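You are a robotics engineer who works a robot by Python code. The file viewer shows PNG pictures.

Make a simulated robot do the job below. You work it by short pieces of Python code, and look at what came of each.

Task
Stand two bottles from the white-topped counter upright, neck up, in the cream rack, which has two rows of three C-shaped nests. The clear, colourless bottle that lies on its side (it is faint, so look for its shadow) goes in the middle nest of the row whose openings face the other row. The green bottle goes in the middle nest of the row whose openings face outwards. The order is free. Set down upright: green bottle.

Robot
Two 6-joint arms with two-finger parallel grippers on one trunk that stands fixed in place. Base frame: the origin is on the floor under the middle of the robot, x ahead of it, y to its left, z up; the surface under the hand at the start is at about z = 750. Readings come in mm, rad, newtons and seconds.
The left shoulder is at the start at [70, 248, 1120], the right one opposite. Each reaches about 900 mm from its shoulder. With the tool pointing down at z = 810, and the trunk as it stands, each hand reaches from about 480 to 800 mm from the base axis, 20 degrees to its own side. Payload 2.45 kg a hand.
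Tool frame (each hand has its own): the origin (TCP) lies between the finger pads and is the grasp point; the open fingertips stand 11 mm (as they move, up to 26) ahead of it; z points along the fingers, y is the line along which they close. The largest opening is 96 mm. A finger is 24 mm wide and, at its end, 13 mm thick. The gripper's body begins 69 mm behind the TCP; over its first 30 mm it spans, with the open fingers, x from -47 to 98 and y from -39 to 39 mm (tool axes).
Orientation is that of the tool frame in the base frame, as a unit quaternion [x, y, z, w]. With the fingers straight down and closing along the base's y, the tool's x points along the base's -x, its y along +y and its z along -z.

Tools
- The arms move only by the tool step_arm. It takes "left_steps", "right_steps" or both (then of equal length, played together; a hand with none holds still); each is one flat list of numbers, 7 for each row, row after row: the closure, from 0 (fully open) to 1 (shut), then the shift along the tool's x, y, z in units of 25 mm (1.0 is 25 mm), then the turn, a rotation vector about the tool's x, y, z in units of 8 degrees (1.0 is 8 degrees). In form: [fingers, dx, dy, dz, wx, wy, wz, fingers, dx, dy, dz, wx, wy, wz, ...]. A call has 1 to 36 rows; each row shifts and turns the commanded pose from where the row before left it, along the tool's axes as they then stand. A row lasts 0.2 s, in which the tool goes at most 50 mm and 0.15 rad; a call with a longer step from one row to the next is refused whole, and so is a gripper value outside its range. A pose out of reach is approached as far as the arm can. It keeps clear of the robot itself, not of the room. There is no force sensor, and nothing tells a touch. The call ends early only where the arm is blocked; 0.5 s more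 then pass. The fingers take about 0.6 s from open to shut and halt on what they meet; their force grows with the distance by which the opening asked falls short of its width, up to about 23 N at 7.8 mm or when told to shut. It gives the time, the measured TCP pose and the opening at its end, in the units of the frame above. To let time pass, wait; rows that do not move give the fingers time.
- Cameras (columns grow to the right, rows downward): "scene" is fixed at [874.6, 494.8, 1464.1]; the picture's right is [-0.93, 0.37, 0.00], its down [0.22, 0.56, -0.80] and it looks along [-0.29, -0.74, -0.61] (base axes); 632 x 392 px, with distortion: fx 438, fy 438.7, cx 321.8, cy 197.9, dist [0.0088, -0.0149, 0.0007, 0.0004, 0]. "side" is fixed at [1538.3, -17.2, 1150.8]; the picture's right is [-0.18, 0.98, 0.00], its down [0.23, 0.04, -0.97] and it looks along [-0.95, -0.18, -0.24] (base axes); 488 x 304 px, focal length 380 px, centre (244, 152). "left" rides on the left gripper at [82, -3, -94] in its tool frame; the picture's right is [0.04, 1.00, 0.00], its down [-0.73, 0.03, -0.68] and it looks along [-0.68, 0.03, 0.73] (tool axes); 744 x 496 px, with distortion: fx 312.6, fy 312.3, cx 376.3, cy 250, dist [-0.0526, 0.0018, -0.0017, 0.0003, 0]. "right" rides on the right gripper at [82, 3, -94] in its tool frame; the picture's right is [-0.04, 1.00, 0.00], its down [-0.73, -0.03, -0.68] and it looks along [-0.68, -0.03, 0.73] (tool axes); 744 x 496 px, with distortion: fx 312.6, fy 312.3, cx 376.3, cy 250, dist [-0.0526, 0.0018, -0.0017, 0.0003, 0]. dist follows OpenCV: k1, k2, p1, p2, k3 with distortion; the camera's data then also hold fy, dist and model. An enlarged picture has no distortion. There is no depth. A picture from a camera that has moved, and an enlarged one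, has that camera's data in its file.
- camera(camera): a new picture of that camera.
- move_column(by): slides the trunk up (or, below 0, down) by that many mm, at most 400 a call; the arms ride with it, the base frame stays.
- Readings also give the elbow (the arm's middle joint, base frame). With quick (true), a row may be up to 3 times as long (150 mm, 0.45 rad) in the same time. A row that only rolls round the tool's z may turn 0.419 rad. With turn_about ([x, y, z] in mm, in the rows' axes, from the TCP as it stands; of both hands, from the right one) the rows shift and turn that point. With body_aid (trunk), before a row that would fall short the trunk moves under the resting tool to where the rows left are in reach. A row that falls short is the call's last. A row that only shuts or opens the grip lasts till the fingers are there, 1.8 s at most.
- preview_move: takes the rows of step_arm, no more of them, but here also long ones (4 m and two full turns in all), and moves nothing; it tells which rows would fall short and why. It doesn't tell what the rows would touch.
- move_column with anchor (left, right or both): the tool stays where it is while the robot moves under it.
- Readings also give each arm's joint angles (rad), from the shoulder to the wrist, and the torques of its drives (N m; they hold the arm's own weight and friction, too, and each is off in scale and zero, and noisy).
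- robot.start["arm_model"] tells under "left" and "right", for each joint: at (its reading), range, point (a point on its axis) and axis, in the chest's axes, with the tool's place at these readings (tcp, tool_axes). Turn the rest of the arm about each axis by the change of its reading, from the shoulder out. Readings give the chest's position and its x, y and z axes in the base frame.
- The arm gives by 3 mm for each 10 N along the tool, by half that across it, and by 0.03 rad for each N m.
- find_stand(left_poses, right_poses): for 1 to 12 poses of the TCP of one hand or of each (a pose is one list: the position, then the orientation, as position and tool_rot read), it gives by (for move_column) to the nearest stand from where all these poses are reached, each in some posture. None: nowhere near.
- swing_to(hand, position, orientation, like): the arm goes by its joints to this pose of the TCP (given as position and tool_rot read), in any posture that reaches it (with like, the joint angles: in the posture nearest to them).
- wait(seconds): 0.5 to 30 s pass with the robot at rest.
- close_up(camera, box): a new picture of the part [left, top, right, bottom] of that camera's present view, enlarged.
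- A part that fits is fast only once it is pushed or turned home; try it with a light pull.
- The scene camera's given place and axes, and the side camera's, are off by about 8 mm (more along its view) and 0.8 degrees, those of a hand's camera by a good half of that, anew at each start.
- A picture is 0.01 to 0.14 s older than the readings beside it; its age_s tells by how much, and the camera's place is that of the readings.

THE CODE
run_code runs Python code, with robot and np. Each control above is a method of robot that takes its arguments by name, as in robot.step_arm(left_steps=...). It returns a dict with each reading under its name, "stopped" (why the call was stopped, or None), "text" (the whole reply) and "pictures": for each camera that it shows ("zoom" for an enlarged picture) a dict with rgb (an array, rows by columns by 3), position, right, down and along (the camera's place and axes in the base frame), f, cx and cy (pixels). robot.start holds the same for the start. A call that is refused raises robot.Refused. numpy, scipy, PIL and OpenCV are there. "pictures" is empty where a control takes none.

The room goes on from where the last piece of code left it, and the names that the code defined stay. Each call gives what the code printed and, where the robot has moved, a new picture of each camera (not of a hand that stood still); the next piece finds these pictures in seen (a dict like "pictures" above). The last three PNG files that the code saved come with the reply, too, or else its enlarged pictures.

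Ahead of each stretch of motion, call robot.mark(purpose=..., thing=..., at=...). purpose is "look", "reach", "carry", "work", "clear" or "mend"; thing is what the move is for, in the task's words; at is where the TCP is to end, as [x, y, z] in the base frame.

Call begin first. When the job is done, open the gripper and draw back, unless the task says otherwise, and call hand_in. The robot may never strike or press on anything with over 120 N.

Request:
begin()

```text
The code runs in /workdir/runs/start0.
time_s: 0.0
left_position: [680.4, 247.7, 1002.2]
left_tool_rot: [0.001, 1.0, 0.0, 0.0]
left_width: 95.9
left_joint angles: [2.234, 0.0, 0.0, 1.143, 0.002, -1.086, -0.002]
left_joint torques: [32.86, 0.95, 0.69, -7.54, -0.01, -0.02, -0.01]
left_elbow: [384.4, 251.0, 1325.9]
right_position: [413.8, -458.8, 1003.1]
right_tool_rot: [-0.001, 1.0, 0.001, -0.001]
right_width: 95.8
right_joint angles: [2.972, 0.956, 0.0, 2.066, -1.093, -1.138, 0.442]
right_joint torques: [10.47, -12.25, -0.35, -2.18, 0.0, -0.07, 0.01]
right_elbow: [139.0, -555.1, 1328.6]
trunk travel left (down, up): [-605.0, 235.0]
chest position: [4.3, -1.3, 1120.2]
chest axes: [[1.0, 0.0, -0.0037], [0.0, 1.0, 0.0013], [0.0037, -0.0013, 1.0]]
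at 0 s; pictures: scene, right, left, side
```

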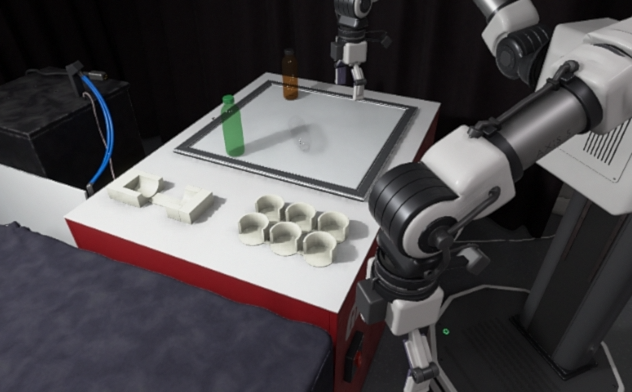

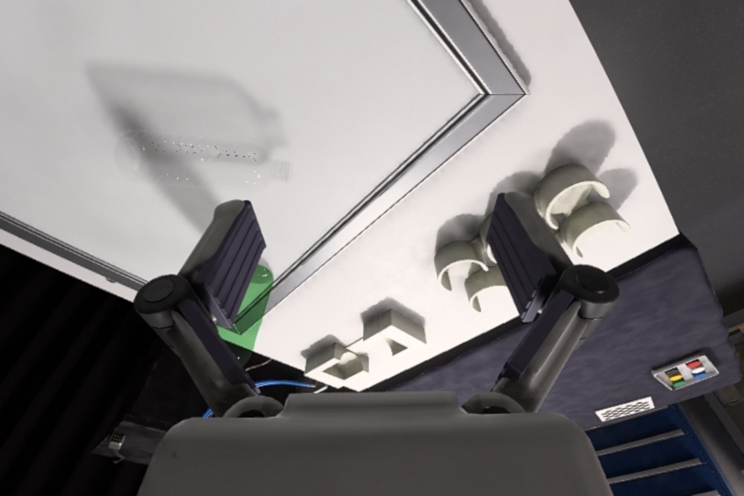

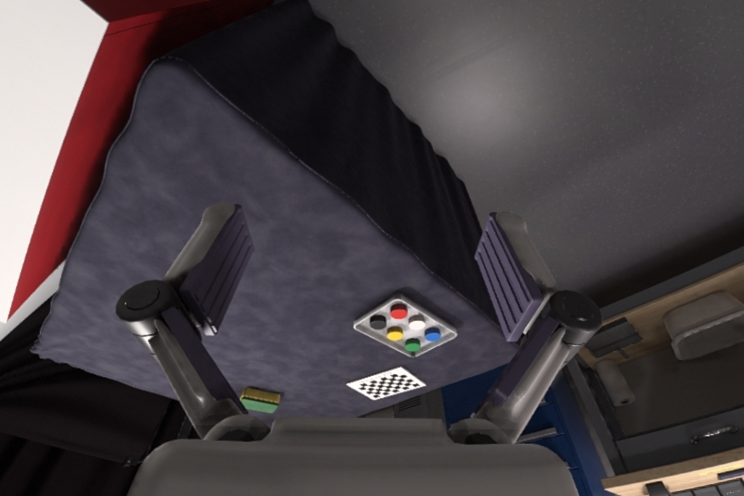

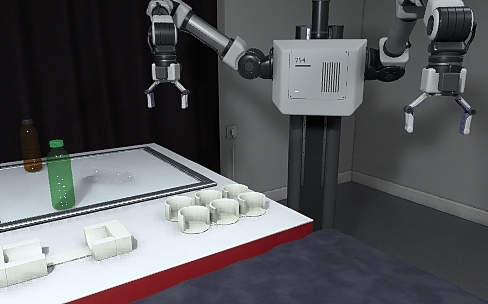

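```python
import json
print(robot.start.keys())
print(robot.start['arm_model'])
for k,v in robot.start['pictures'].items():
    print(k,{a:(b if a!='rgb' else b.shape) for a,b in v.items()})
Z={}
Z['s_rack']=robot.close_up(camera='scene',box=[225,180,365,280])['pictures']['zoom']
Z['s_bot']=robot.close_up(camera='scene',box=[205,80,345,180])['pictures']['zoom']
Z['side_rack']=robot.close_up(camera='side',box=[155,170,275,245])['pictures']['zoom']
for k,v in Z.items():
    print(k,{a:(b if a!='rgb' else b.shape) for a,b in v.items()})
```

```text
dict_keys(['stopped', 'text', 'time_s', 'left_position', 'left_tool_rot', 'left_width', 'left_joint angles', 'left_joint torques', 'left_elbow', 'right_position', 'right_tool_rot', 'right_width', 'right_joint angles', 'right_joint torques', 'right_elbow', 'trunk travel left (down, up)', 'chest position', 'chest axes', 'pictures', 'arm_model'])
{'left': {'at': [2.23332, 0.00087, 0.0, 1.14371, 0.00087, -1.08594, -0.00157], 'range': [[-1.15192, 2.96706], [-0.40143, 2.56563], [0.0, 0.0], [0.03491, 2.51327], [-2.86234, 2.86234], [-2.00713, 2.00713], [-3.00197, 3.00197]], 'point': [[65.9, 177.4, 0.3], [65.9, 249.7, 0.2], [154.5, 249.9, 69.8], [380.5, 250.3, 208.1], [483.2, 250.3, 189.8], [671.1, 250.3, 92.6], [671.5, 250.1, 37.6]], 'axis': [[0.0, -1.0, 0.0013], [-0.618, 0.001, 0.7861], [0.0, 0.0, 0.0], [-0.0007, 1.0, -0.0018], [-0.8881, 0.0003, 0.4596], [0.0011, -1.0, 0.0027], [-0.0073, 0.0027, 1.0]], 'slides': [False, False, False, False, False, False, False], 'tcp': [672.6, 249.7, -114.0], 'tool_axes': [[-1.0, 0.0004, -0.0073], [0.0005, 1.0, -0.0027], [0.0073, -0.0027, -1.0]]}, 'right': {'at': [2.97282, 0.95696, 0.0, 2.06699, -1.09188, -1.13795, 0.44209], 'range': [[-1.15192, 2.96706], [-0.40143, 2.56563], [0.0, 0.0], [0.03491, 2.51327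], [-2.86234, 2.86234], [-2.00713, 2.00713], [-3.00197, 3.00197]], 'point': [[65.9, -174.4, 0.7], [65.9, -246.8, 0.8], [76.6, -338.8, 65.0], [132.0, -553.7, 209.6], [231.1, -537.2, 181.3], [405.1, -455.0, 93.4], [405.4, -455.0, 38.4]], 'axis': [[0.0, -1.0, 0.0013], [0.9864, -0.0002, -0.1644], [0.0, 0.0, 0.0], [0.1344, 0.5771, 0.8056], [0.8223, 0.3887, -0.4156], [0.4288, -0.9034, 0.0035], [0.0054, -0.0013, -1.0]], 'slides': [False, False, False, False, False, False, False], 'tcp': [406.2, -455.2, -113.2], 'tool_axes': [[-1.0, -0.0011, -0.0053], [-0.001, 1.0, -0.0013], [0.0054, -0.0013, -1.0]]}}
scene {'position': array([ 874.6,  494.8, 1464.1]), 'right': array([-0.9289,  0.3704,  0.    ]), 'down': array([ 0.2244,  0.5628, -0.7955]), 'along': array([-0.2947, -0.7389, -0.6059]), 'f': 438.0, 'cx': 321.8, 'cy': 197.9, 'fy': 438.7, 'dist': array([ 0.0088, -0.0149,  0.0007,  0.0004,  0.    ]), 'model': 'radial', 'age_s': 0.057, 'rgb': (392, 632, 3)}
right {'position': array([ 331.7, -454.6, 1095.5]), 'right': array([0.0401, 0.9992, 0.0012]), 'down': array([ 0.7338, -0.0303,  0.6786]), 'along': array([ 0.6781, -0.0263, -0.7345]), 'f': 312.6, 'cx': 376.3, 'cy': 250.0, 'fy': 312.3, 'dist': array([-0.0526,  0.0018, -0.0017,  0.0003,  0.    ]), 'model': 'radial', 'age_s': 0.049, 'rgb': (496, 744, 3)}
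left {'position': array([ 598.2,  243.4, 1094.2]), 'right': array([-3.860e-02,  9.992e-01, -8.000e-04]), 'down': array([0.7337, 0.0289, 0.6789]), 'along': array([ 0.6784,  0.0255, -0.7343]), 'f': 312.6, 'cx': 376.3, 'cy': 250.0, 'fy': 312.3, 'dist': array([-0.0526,  0.0018, -0.0017,  0.0003,  0.    ]), 'model': 'radial', 'age_s': 0.056, 'rgb': (496, 744, 3)}
side {'position': array([1538.3,  -17.2, 1150.8]), 'right': array([-0.1831,  0.9831,  0.    ]), 'down': array([ 0.2332,  0.0434, -0.9715]), 'along': array([-0.955 , -0.1779, -0.2372]), 'f': 379.5, 'cx': 244.0, 'cy': 152.0, 'age_s': 0.045, 'rgb': (304, 488, 3)}
s_rack {'position': array([ 874.6,  494.8, 1464.1]), 'right': array([-0.9289,  0.3704,  0.    ]), 'down': array([ 0.2244,  0.5628, -0.7955]), 'along': array([-0.2947, -0.7389, -0.6059]), 'f': 1709.4, 'cx': 420.4, 'cy': 69.6, 'age_s': 0.057, 'rgb': (389, 632, 3)}
s_bot {'position': array([ 874.6,  494.8, 1464.1]), 'right': array([-0.9289,  0.3704,  0.    ]), 'down': array([ 0.2244,  0.5628, -0.7955]), 'along': array([-0.2947, -0.7389, -0.6059]), 'f': 1708.0, 'cx': 498.4, 'cy': 458.9, 'age_s': 0.057, 'rgb': (389, 632, 3)}
side_rack {'position': array([1538.3,  -17.2, 1150.8]), 'right': array([-0.1831,  0.9831,  0.    ]), 'down': array([ 0.2332,  0.0434, -0.9715]), 'along': array([-0.955 , -0.1779, -0.2372]), 'f': 1538.1, 'cx': 361.5, 'cy': -73.0, 'age_s': 0.045, 'rgb': (304, 488, 3)}
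at 0 s; pictures: 002_zoom.png, 003_zoom.png, 004_zoom.png
```

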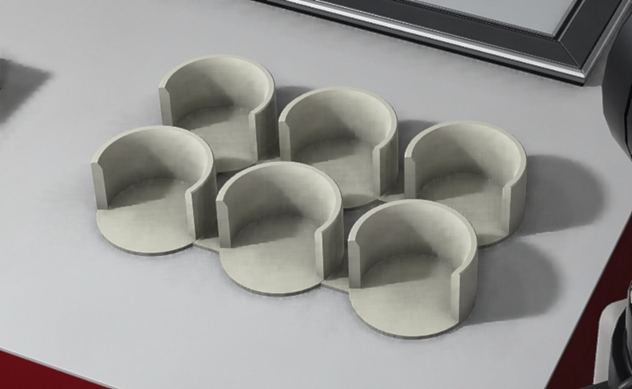

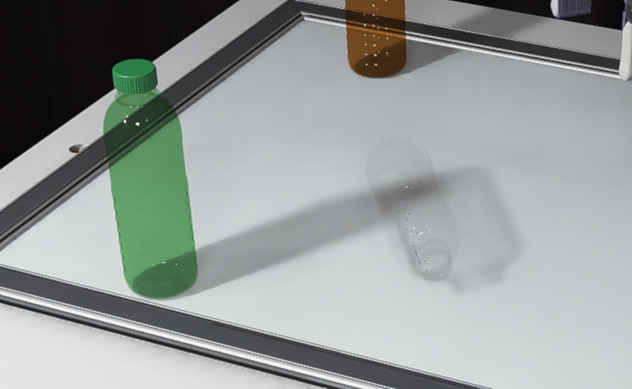

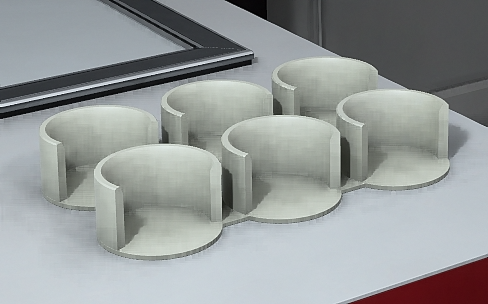

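```python
Z['r_clear']=robot.close_up(camera='right',box=[70,50,310,210])['pictures']['zoom']
Z['r_rack']=robot.close_up(camera='right',box=[420,150,660,320])['pictures']['zoom']
Z['side_bot']=robot.close_up(camera='side',box=[10,110,170,220])['pictures']['zoom']
for k in ['r_clear','r_rack','side_bot']:
    v=Z[k]
    print(k,{a:(b if a!='rgb' else b.shape) for a,b in v.items()})
```

```text
r_clear {'position': array([ 331.7, -454.6, 1095.5]), 'right': array([0.0401, 0.9992, 0.0012]), 'down': array([ 0.7338, -0.0303,  0.6786]), 'along': array([ 0.6781, -0.0263, -0.7345]), 'f': 874.2, 'cx': 929.8, 'cy': 608.6, 'age_s': 0.049, 'rgb': (500, 744, 3)}
r_rack {'position': array([ 331.7, -454.6, 1095.5]), 'right': array([0.0401, 0.9992, 0.0012]), 'down': array([ 0.7338, -0.0303,  0.6786]), 'along': array([ 0.6781, -0.0263, -0.7345]), 'f': 873.2, 'cx': -106.3, 'cy': 292.7, 'age_s': 0.049, 'rgb': (500, 744, 3)}
side_bot {'position': array([1538.3,  -17.2, 1150.8]), 'right': array([-0.1831,  0.9831,  0.    ]), 'down': array([ 0.2332,  0.0434, -0.9715]), 'along': array([-0.955 , -0.1779, -0.2372]), 'f': 1048.7, 'cx': 669.6, 'cy': 116.1, 'age_s': 0.045, 'rgb': (304, 488, 3)}
at 0 s; pictures: 005_zoom.png, 006_zoom.png, 007_zoom.png
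```

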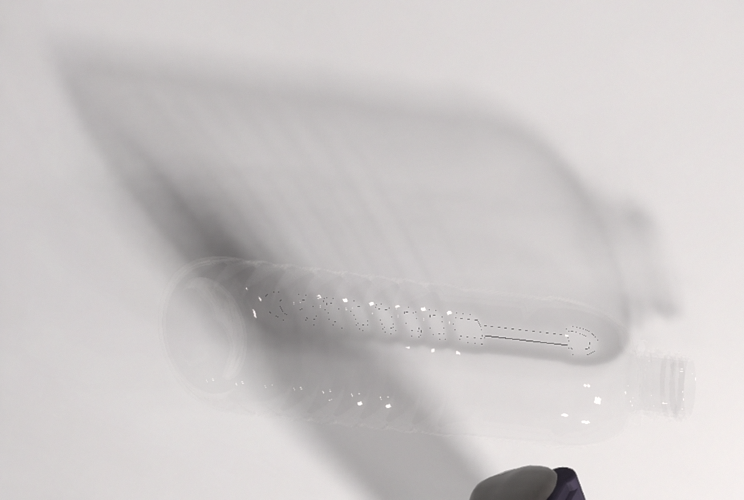

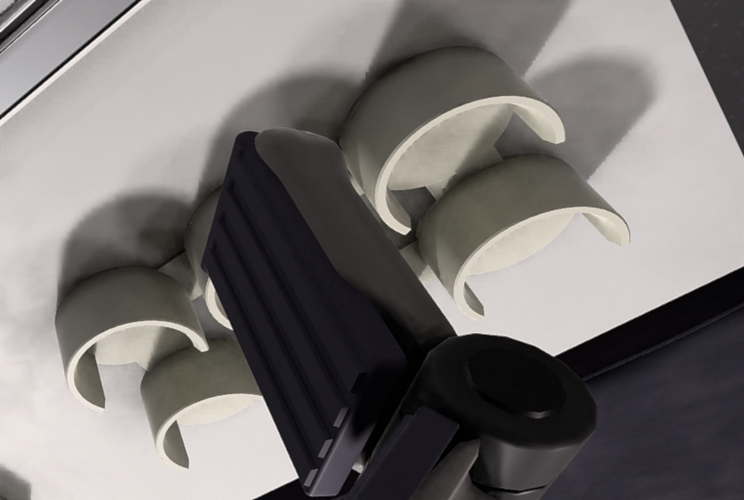

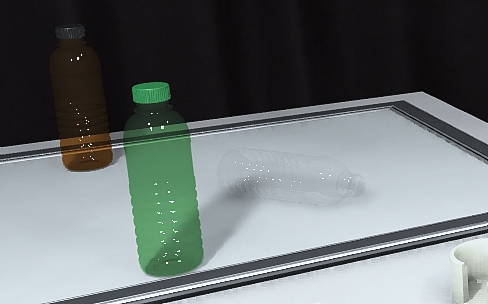

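```python
import cv2
from PIL import Image
from scipy.spatial.transform import Rotation as Rot
from scipy.optimize import least_squares
def Rcam(c): 
    M=np.array([c['right'],c['down'],c['along']],float)
    U,_,Vt=np.linalg.svd(M); return U@Vt
def Kmat(c): return np.array([[c['f'],0,c['cx']],[0,c.get('fy',c['f']),c['cy']],[0,0,1.]])
def ray(c,u,v):
    d=c.get('dist',None)
    if d is None: x=np.array([(u-c['cx'])/c['f'],(v-c['cy'])/c.get('fy',c['f']),1])
    else:
        p=cv2.undistortPoints(np.array([[[u,v]]],float),Kmat(c),np.array(d,float))[0,0]; x=np.array([p[0],p[1],1])
    w=Rcam(c).T@x; return np.array(c['position'],float),w/np.linalg.norm(w)
def onz(c,u,v,z):
    o,d=ray(c,u,v); return o+d*(z-o[2])/d[2]
def tri(*obs):
    A=np.zeros((3,3));b=np.zeros(3);rs=[]
    for c,u,v in obs:
        o,d=ray(c,u,v);P=np.eye(3)-np.outer(d,d);A+=P;b+=P@o;rs.append((o,P))
    x=np.linalg.solve(A,b);return x.round(1),[round(float(np.linalg.norm(P@(x-o))),1) for o,P in rs]
def proj(c,P):
    P=np.atleast_2d(np.array(P,float));X=(P-np.array(c['position']))@Rcam(c).T
    d=c.get('dist',np.zeros(5))
    p,_=cv2.projectPoints(X.reshape(-1,1,3),np.zeros(3),np.zeros(3),Kmat(c),np.array(d,float));return p.reshape(-1,2)
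S0=robot.start['pictures']
print('frame corner',tri((Z['s_rack'],585,82),(Z['side_rack'],253,58),(S0['right'],528,93)))
print('green cap top',tri((Z['s_bot'],134,68),(Z['side_bot'],151,87)))
print('green base',tri((Z['s_bot'],162,276),(Z['side_bot'],172,264)))
print('clear mouth',tri((Z['s_bot'],436,263),(Z['side_bot'],354,186),(Z['r_clear'],690,388)))
print('clear base',tri((Z['s_bot'],393,163),(Z['side_bot'],232,172),(Z['r_clear'],203,333)))
print('rack tips',tri((Z['s_rack'],93,161),(Z['side_rack'],115,187),(Z['r_rack'],187,468)))
print('rack tips',tri((Z['s_rack'],458,273),(Z['side_rack'],442,111),(Z['r_rack'],628,242)))
print('rack tips',tri((Z['s_rack'],351,241),(Z['side_rack'],359,124),(Z['r_rack'],480,318)))
Z['s_frame']=robot.close_up(camera='scene',box=[240,40,450,170])['pictures']['zoom']
```

```text
frame corner (array([ 432.5, -307.5,  764.6]), [4.0, 3.0, 3.3])
green cap top (array([ 694. , -661.9,  946.7]), [0.4, 0.4])
green base (array([ 694.5, -662.1,  773. ]), [0.3, 0.3])
clear mouth (array([ 500.1, -562.5,  794. ]), [4.5, 7.3, 11.5])
clear base (array([ 472.4, -736.6,  790.4]), [6.3, 4.9, 9.1])
rack tips (array([ 762. , -303.9,  796.3]), [5.8, 2.8, 6.9])
rack tips (array([ 595.8, -138.5,  794.5]), [3.4, 1.0, 3.7])
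rack tips (array([ 641.4, -184.9,  796.6]), [4.7, 3.5, 4.4])
at 0 s; pictures: 008_zoom.png
```

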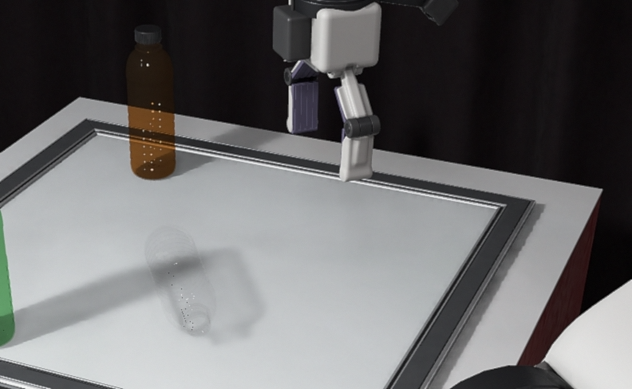

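```python
def zoom(name,cam,box):
    Z[name]=robot.close_up(camera=cam,box=box)['pictures']['zoom'];Z[name]['cam']=cam;return Z[name]
def save(img,fn,scale=1,crop=None,stretch=False):
    a=np.array(img)
    if crop: a=a[crop[1]:crop[3],crop[0]:crop[2]]
    if stretch:
        lo,hi=np.percentile(a,stretch[0]),np.percentile(a,stretch[1]);a=np.clip((a.astype(float)-lo)/(hi-lo)*255,0,255).astype(np.uint8)
    a=cv2.resize(a,None,fx=scale,fy=scale,interpolation=cv2.INTER_CUBIC);Image.fromarray(a).save(fn)
zoom('s_rg','scene',[300,45,405,110]);zoom('side_rg','side',[128,65,208,115]);zoom('side_lg','side',[398,85,478,140])
for k in ['s_rg','side_rg','side_lg']:
    save(Z[k]['rgb'],k+'.png',2)
tipR=np.array(robot.start['right_position'])+[0,0,-11];tipL=np.array(robot.start['left_position'])+[0,0,-11]
for k,t in [('s_rg',tipR),('side_rg',tipR),('side_lg',tipL)]:
    print(k,2*proj(Z[k],[t+[0,-48,0],t+[0,48,0],t+[0,-54.5,0],t+[0,54.5,0]]).round(1))
```

```text
s_rg [[522.  511.8]
 [710.  686.4]
 [510.  500.8]
 [723.6 699. ]]
side_rg [[352.  560.2]
 [705.2 569.4]
 [328.4 559.6]
 [729.6 570. ]]
side_lg [[241.  558.2]
 [775.4 576.2]
 [205.8 557. ]
 [812.4 577.4]]
at 0 s; pictures: s_rg.png, side_rg.png, side_lg.png
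```

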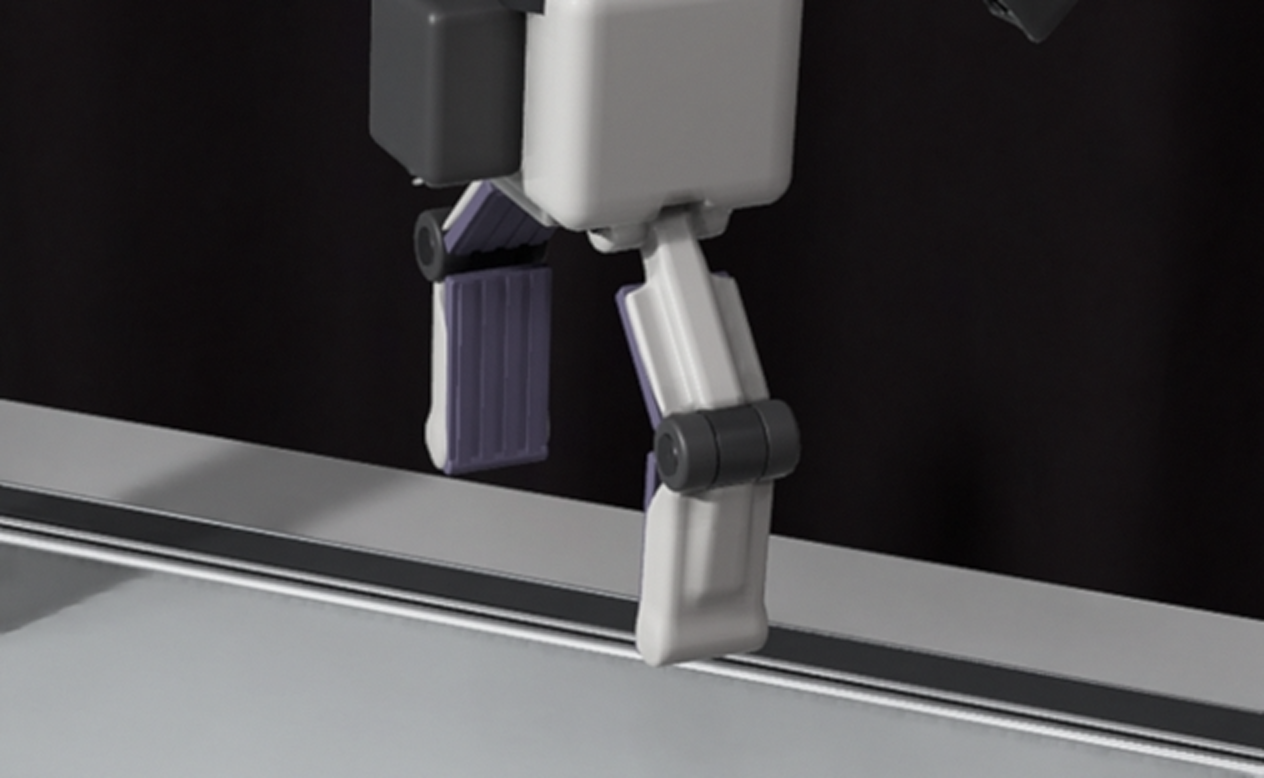

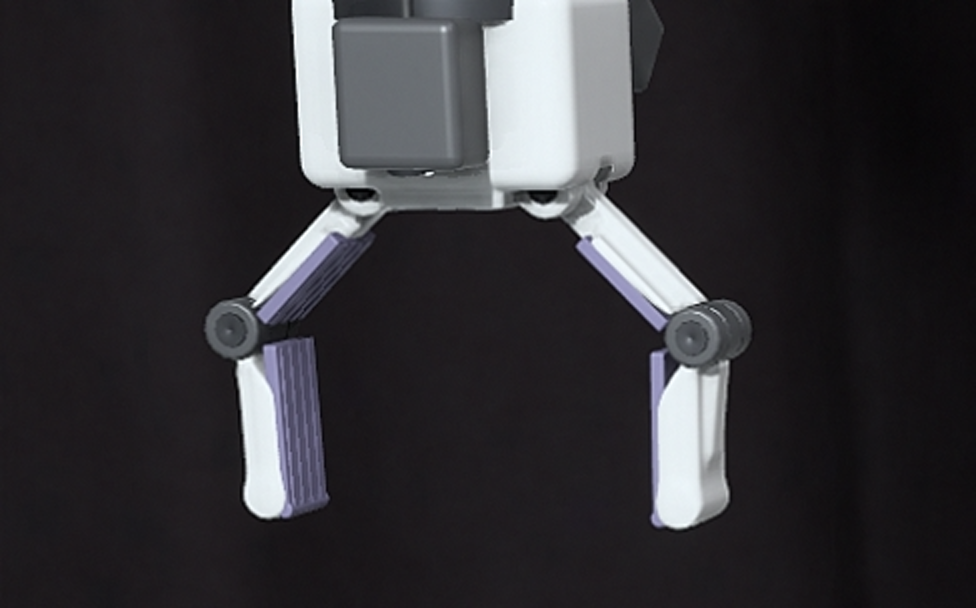

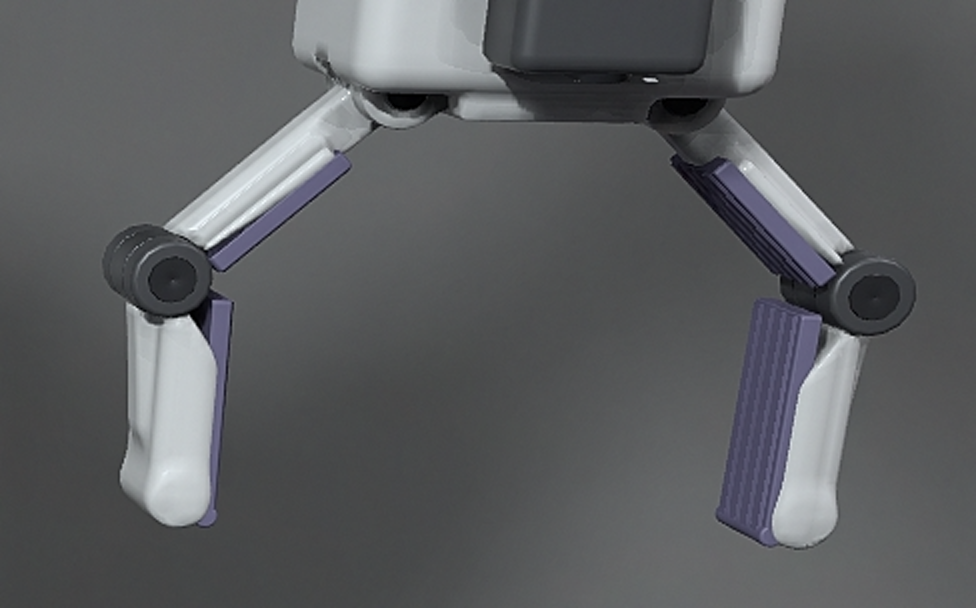

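```python
for k,c in [('s_rack','scene'),('s_bot','scene'),('side_rack','side'),('r_clear','right'),('r_rack','right'),('side_bot','side'),('s_frame','scene')]: Z[k]['cam']=c
for k in S0: S0[k]['cam']=k
for k in ['s_rack','side_rack','r_rack']:
    save(Z[k]['rgb'],k+'.png',2)
```

```text
at 0 s; pictures: s_rack.png, side_rack.png, r_rack.png
```

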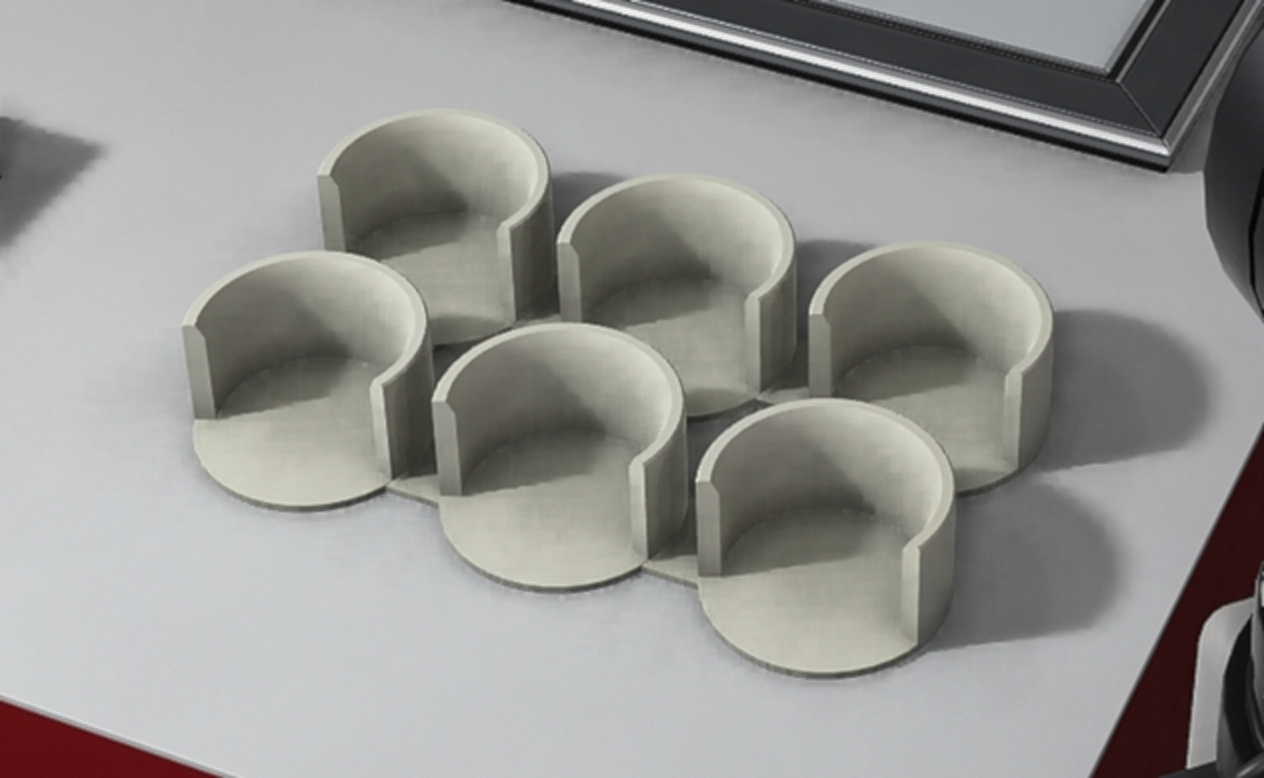

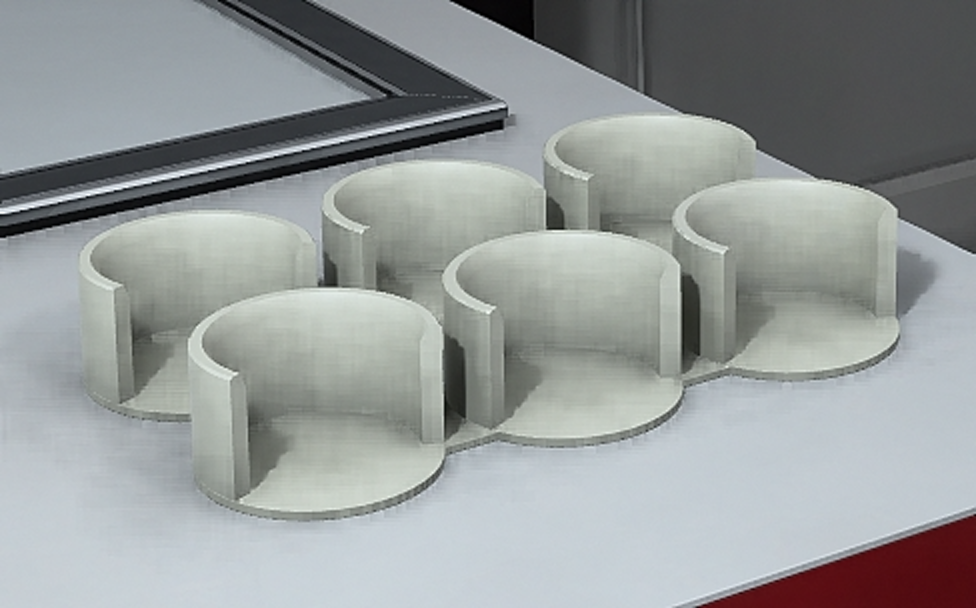

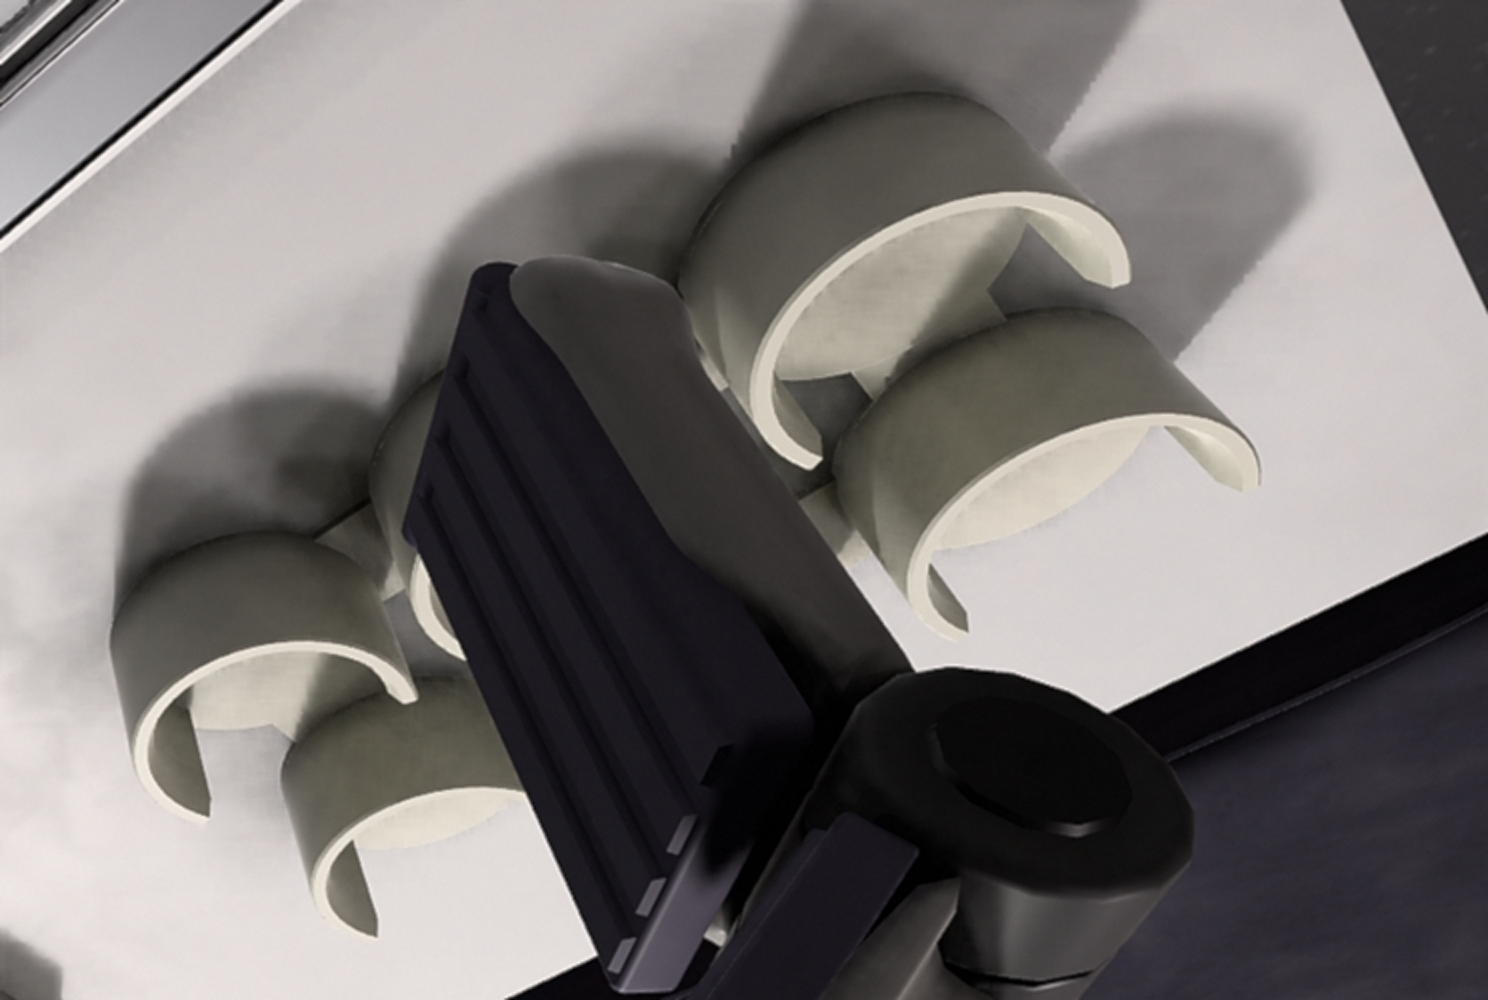

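```python
zoom('r_fc','right',[440,50,560,130]);zoom('s_g','scene',[170,90,290,170]);zoom('side_g','side',[10,115,130,215])
for k in ['r_fc','s_g','side_g']:
    save(Z[k]['rgb'],k+'.png',2)
```

```text
at 0 s; pictures: r_fc.png, s_g.png, side_g.png
```

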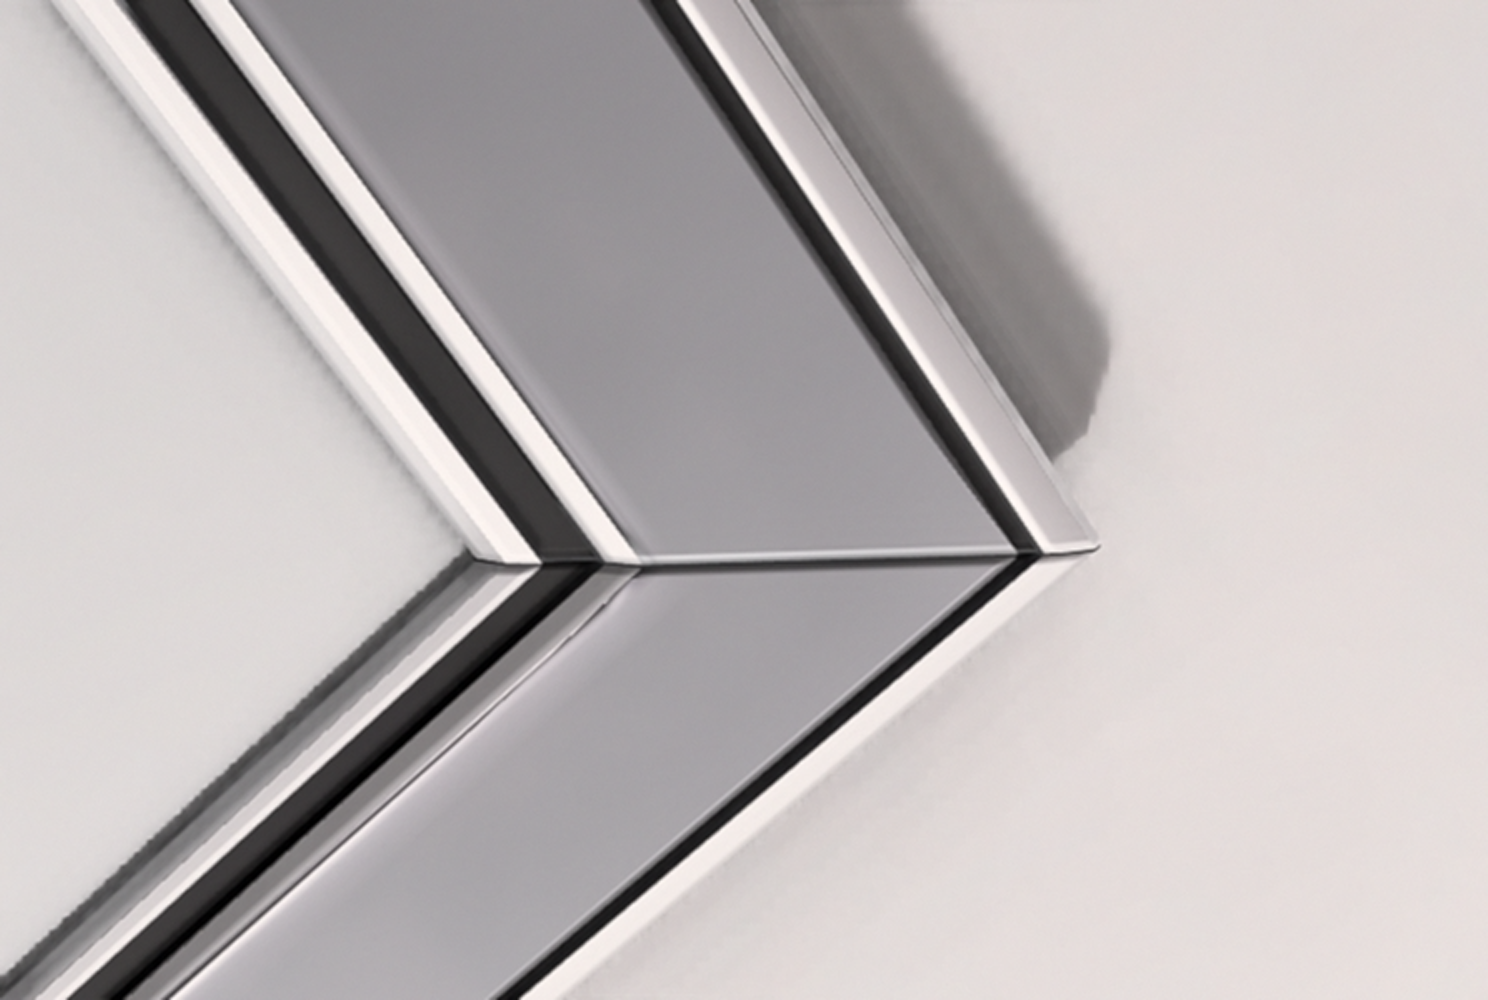

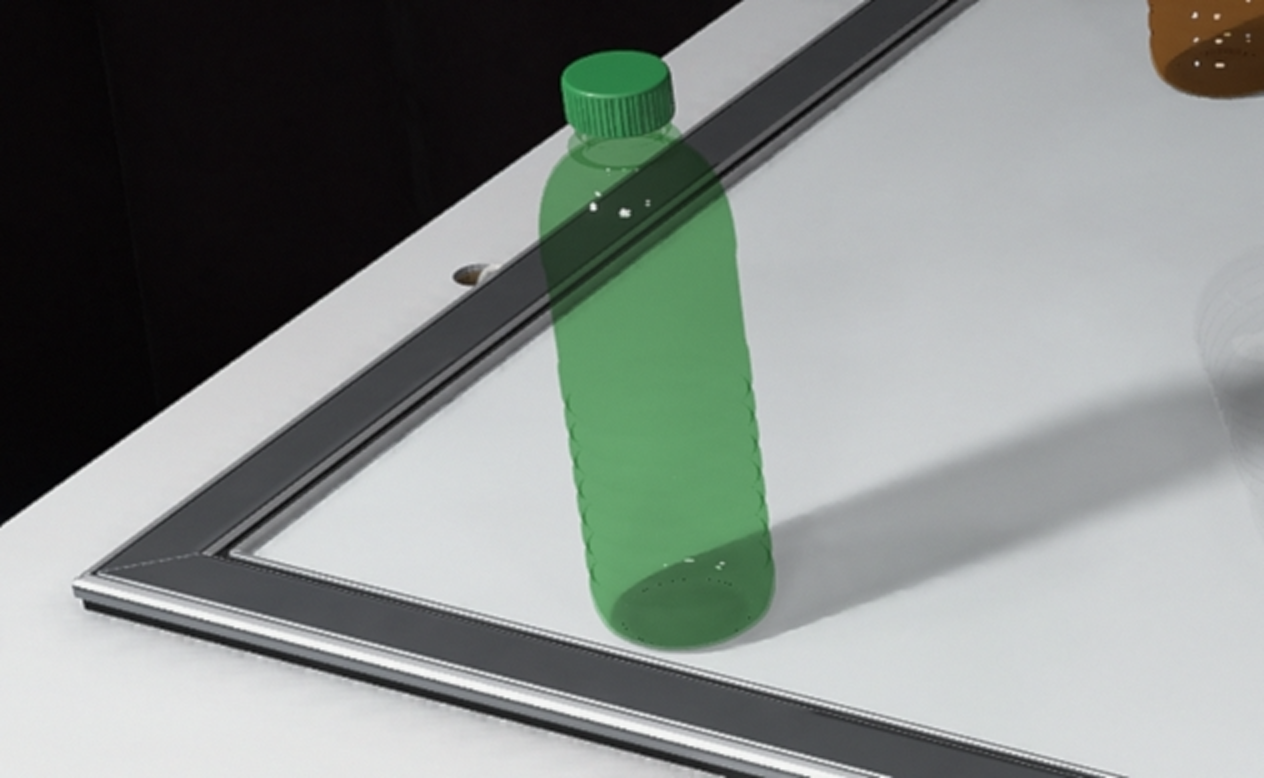

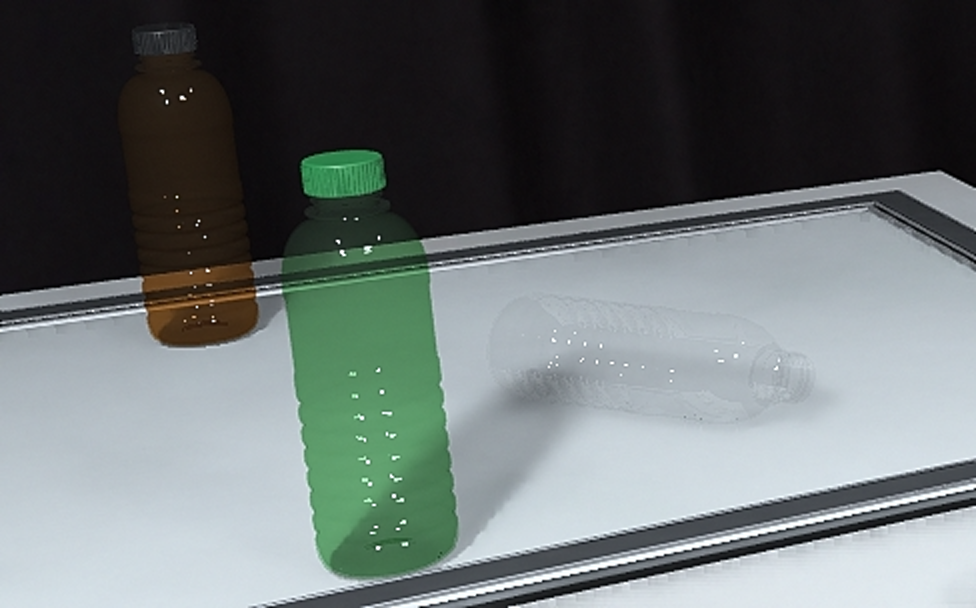

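```python
for k in ['r_fc']: Z[k]['cam']='right'
CAMS=['scene','side','right']
def adj(c,D):
    d=D[c['cam']];R=Rcam(c);c2=dict(c)
    c2['position']=np.array(c['position'])+R.T@d[:3]
    R2=Rot.from_rotvec(np.radians(d[3:6])).as_matrix()@R
    c2['right'],c2['down'],c2['along']=R2;return c2
def h(u,v,s=2): return ((u+0.5)/s-0.5,(v+0.5)/s-0.5)
tips={'s_rack':{'A1L':(182,325),'A1R':(384,386),'A2L':(433,401),'A2R':(643,464),'A3L':(696,480),'A3R':(918,547),'B1L':(317,176),'B1R':(510,227),'B2L':(557,241),'B2R':(760,296),'B3L':(809,314),'B3R':(1021,375)},
'side_rack':{'A1L':(231,378),'A1R':(442,326),'A2L':(490,314),'A2R':(680,265),'A3L':(724,254),'A3R':(897,210),'B1L':(116,290),'B1R':(315,245),'B2L':(362,232),'B2R':(543,190),'B3L':(588,180),'B3R':(755,141)},
'r_rack':{'B3L':(816,469),'B3R':(1129,283),'A3L':(963,641),'A3R':(1258,484),'B1L':(206,823),'B1R':(417,699),'A1L':(376,938)}}
TIPS=[(k,n,h(*uv)) for k in tips for n,uv in tips[k].items()]
# rim points (outer top edge, inner top edge)
RIM=[('r_rack','B3','o',h(*p)) for p in [(750,400),(790,298),(900,222),(1010,192),(1100,212)]]+[('r_rack','B3','i',h(*p)) for p in [(769,398),(900,237),(1010,206)]]+\
[('r_rack','A3','o',h(*p)) for p in [(909,590),(1000,462),(1160,413)]]+[('r_rack','B1','o',h(*p)) for p in [(134,755),(200,668),(300,641)]]+\
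[('s_rack','A2','o',h(*p)) for p in [(565,322),(686,400)]]+[('s_rack','B2','o',h(*p)) for p in [(680,173),(795,243)]]+[('s_rack','A1','o',h(*p)) for p in [(318,250)]]+\
[('side_rack','A2','o',h(*p)) for p in [(442,278),(565,230)]]+[('side_rack','A1','o',h(*p)) for p in [(188,340),(320,288)]]
FLOOR=[('s_rack','A2',h(560,586)),('s_rack','A3',h(825,673)),('s_rack','A1',h(305,506)),('side_rack','A1',h(315,513)),('side_rack','A2',h(565,439)),('side_rack','A3',h(790,373))]
TIE={'fc_in':[('s_rack',h(1117,82)),('side_rack',h(402,95)),('r_fc',h(630,567))],
'gcap':[('s_g',h(616,74)),('side_g',h(342,158))],
'gbase':[('s_g',h(683,611)),('side_g',h(390,557))],
'bcap':[('s_frame',(147,29)),('side_g',h(164,27))],
'ccorner':[('s_frame',(602,189)),('side_g',h(940,171))],
'fc2':[('s_frame',(532,200)),('side_g',h(897,191))]}
KNOWN=[('s_rg',h(498,466),tipR+[0,-48,0]),('side_rg',h(308,510),tipR+[0,-48,0]),('side_rg',h(675,518),tipR+[0,48,0]),('side_lg',h(186,514),tipL+[0,-48,0]),('side_lg',h(744,533),tipL+[0,48,0])]
def nest(q,n):
    cx,cy,th,p1,p2=q[:5];o=np.array([np.cos(th),np.sin(th)]);t=np.array([-o[1],o[0]])
    return np.array([cx,cy])+(int(n[1])-2)*p1*t+(0 if n[0]=='A' else -p2)*o
def tip(q,n):
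    a=q[2]+(-1 if n[2]=='L' else 1)*q[8]
    return np.r_[nest(q,n)+q[6]*np.array([np.cos(a),np.sin(a)]),q[5]]
def unpack(x):
    D={c:x[6*i:6*i+6] for i,c in enumerate(CAMS)};q=x[18:28];T={n:x[28+3*i:31+3*i] for i,n in enumerate(TIE)};return D,q,T
EXTRA=[]
def res(x):
    D,q,T=unpack(x);r=[];C={k:adj(Z[k],D) for k in Z if 'cam' in Z[k]}
    r+=list(D['scene']/[4,4,8,.5,.5,.5])+list(D['side']/[4,4,8,.5,.5,.5])+list(D['right']/[2.5,2.5,4,.3,.3,.3])
    for k,n,uv in TIPS: r+=list((proj(C[k],tip(q,n))[0]-uv)/1.0)
    for k,n,w,uv in RIM: r.append((np.linalg.norm(onz(C[k],*uv,q[5])[:2]-nest(q,n))-(q[6] if w=='o' else q[7]))/0.7)
    for k,n,uv in FLOOR: r.append((np.linalg.norm(onz(C[k],*uv,q[9])[:2]-nest(q,n))-q[6])/1.0)
    for n in TIE:
        for k,uv in TIE[n]: r+=list((proj(C[k],T[n])[0]-uv)/1.5)
    r+=list((T['gcap']-T['gbase'])[:2]/1.5)
    for k,uv,P in KNOWN: r+=list((proj(C[k],P)[0]-uv)/3.0)
    for f in EXTRA: r+=list(f(D,q,T,C))
    return np.array(r)
x0=np.r_[np.zeros(18),[665,-240,np.radians(45),85,95,795,37,33,np.radians(62),757]]
for n in TIE: x0=np.r_[x0,tri(*[(Z[k],*uv) for k,uv in TIE[n]])[0]]
sol=least_squares(res,x0,loss='soft_l1');D,q,T=unpack(sol.x)
np.set_printoptions(precision=2,suppress=True,linewidth=150)
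print(D);print(q,np.degrees(q[[2,8]]));print(T);print(res(sol.x))
print('A2',nest(q,'A2'),'B2',nest(q,'B2'))
cov=np.linalg.inv(sol.jac.T@sol.jac);print(np.sqrt(np.diag(cov)))
```

```text
{'scene': array([-0.42,  8.69, -2.81,  0.11, -0.32,  0.19]), 'side': array([ 0.45,  1.55,  2.31,  0.52, -0.44,  0.07]), 'right': array([-0.21, -0.29, -0.53,  0.28, -0.32,  0.06])}
[ 672.18 -220.9     0.79   85.08   79.99  790.29   36.73   33.06    1.18  752.1 ] [44.99 67.79]
{'fc_in': array([ 432.07, -339.6 ,  760.83]), 'gcap': array([ 691.94, -653.18,  937.04]), 'gbase': array([ 692.64, -653.12,  758.12]), 'bcap': array([ 409.99, -966.86,  936.92]), 'ccorner': array([ -99.95, -735.4 ,  749.77]), 'fc2': array([  11.97, -720.28,  760.94])}
[-0.1   2.17 -0.35  0.21 -0.64  0.38  0.11  0.39  0.29  1.04 -0.88  0.14 -0.08 -0.12 -0.13  0.92 -1.06  0.2   0.55  0.29 -0.94 -0.15  0.2   0.1
  0.07  0.28  0.6   0.45  0.27  0.39  0.36 -0.41 -0.78  1.01  0.25  0.94 -1.05  1.73  0.25  0.02 -0.33 -0.72  0.1   0.58 -0.64 -0.23  0.31 -0.61
 -0.23 -0.29  0.33 -0.56 -0.55 -0.48 -0.89 -0.09 -0.22 -0.92  0.21  0.01  0.66 -0.16 -0.06 -0.24 -0.63 -0.04 -3.18  0.53  0.32 -0.27 -2.63 -0.25
  1.13  0.48  0.34  0.28  1.61 -0.31 -0.91  1.26  0.33  1.08 -0.71 -0.1   0.5   0.11 -0.78  0.58  0.22  0.36 -0.92  0.81 -0.44 -0.72 -0.34  0.55
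 -0.99  0.09 -0.05  0.48  0.53  0.39  0.2   0.05  0.72  0.41  0.43 -0.35 -0.56  0.96 -0.13  1.44  0.07 -0.23  0.15 -0.31  0.02  0.12  0.01  0.29
 -0.22  0.01  0.24 -0.02 -0.07  0.03  0.06 -0.01 -0.07  0.04  0.08  0.    0.01 -0.01 -0.01 -0.46 -0.04  0.15  0.19  0.51 -0.17 -1.44  0.12  3.54
  0.14 -0.81  0.07]
A2 [ 672.18 -220.9 ] B2 [ 615.61 -277.44]
[3.35 3.23 3.32 0.17 0.17 0.16 3.45 2.15 2.56 0.12 0.17 0.09 1.92 1.92 1.87 0.21 0.24 0.18 1.46 1.3  0.   0.3  0.4  1.07 0.16 0.54 0.01 1.19 1.67
 1.32 1.39 1.84 2.66 1.5  1.92 2.7  1.93 3.8  5.12 2.24 6.7  5.67 3.58 5.68 5.1  3.25]
at 0 s; pictures: none, as the robot has not moved
```

```python
C={k:adj(Z[k],D) for k in Z if 'cam' in Z[k]}
def linedist(c,uv,P,a):
    o,d=ray(c,*uv);n=np.cross(d,a);n/=np.linalg.norm(n)
    M=np.array([d,-a,n]).T;s=np.linalg.solve(M,P-o);return round(float((P-o)@n),1),round(float(s[1]),1)
G=np.array([692.3,-653.1,0]);up=np.array([0,0,1.])
for k,pts in [('s_g',[(540,225),(736,235),(557,350),(749,350),(591,580),(775,575),(562,85),(671,75)]),('side_g',[(283,270),(430,260),(296,380),(441,365),(315,540),(458,525),(301,175),(385,170)])]:
    print(k,[linedist(C[k],h(*p),G,up) for p in pts])
zoom('s_c','scene',[268,105,348,165]);zoom('side_c','side',[68,148,148,198]);zoom('r_c','right',[105,110,305,215])
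save(Z['s_c']['rgb'],'s_c.png',2,stretch=(3,99));save(Z['side_c']['rgb'],'side_c.png',2,stretch=(3,99))
a=cv2.cvtColor(Z['r_c']['rgb'],cv2.COLOR_RGB2GRAY).astype(float)
hp=cv2.GaussianBlur(a,(0,0),1.0)-cv2.GaussianBlur(a,(0,0),8)
save(np.clip(128+hp*25,0,255).astype(np.uint8),'r_c.png',2)
```

```text
s_g [(26.7, 892.8), (-29.0, 883.9), (27.1, 852.2), (-28.9, 846.0), (27.1, 772.8), (-28.8, 767.6), (14.9, 935.3), (-16.0, 935.4)]
side_g [(27.1, 892.0), (-28.9, 889.7), (27.6, 843.8), (-28.6, 842.5), (28.2, 771.6), (-28.1, 768.6), (16.0, 931.5), (-15.7, 930.5)]
at 0 s; pictures: s_c.png, side_c.png, r_c.png
```

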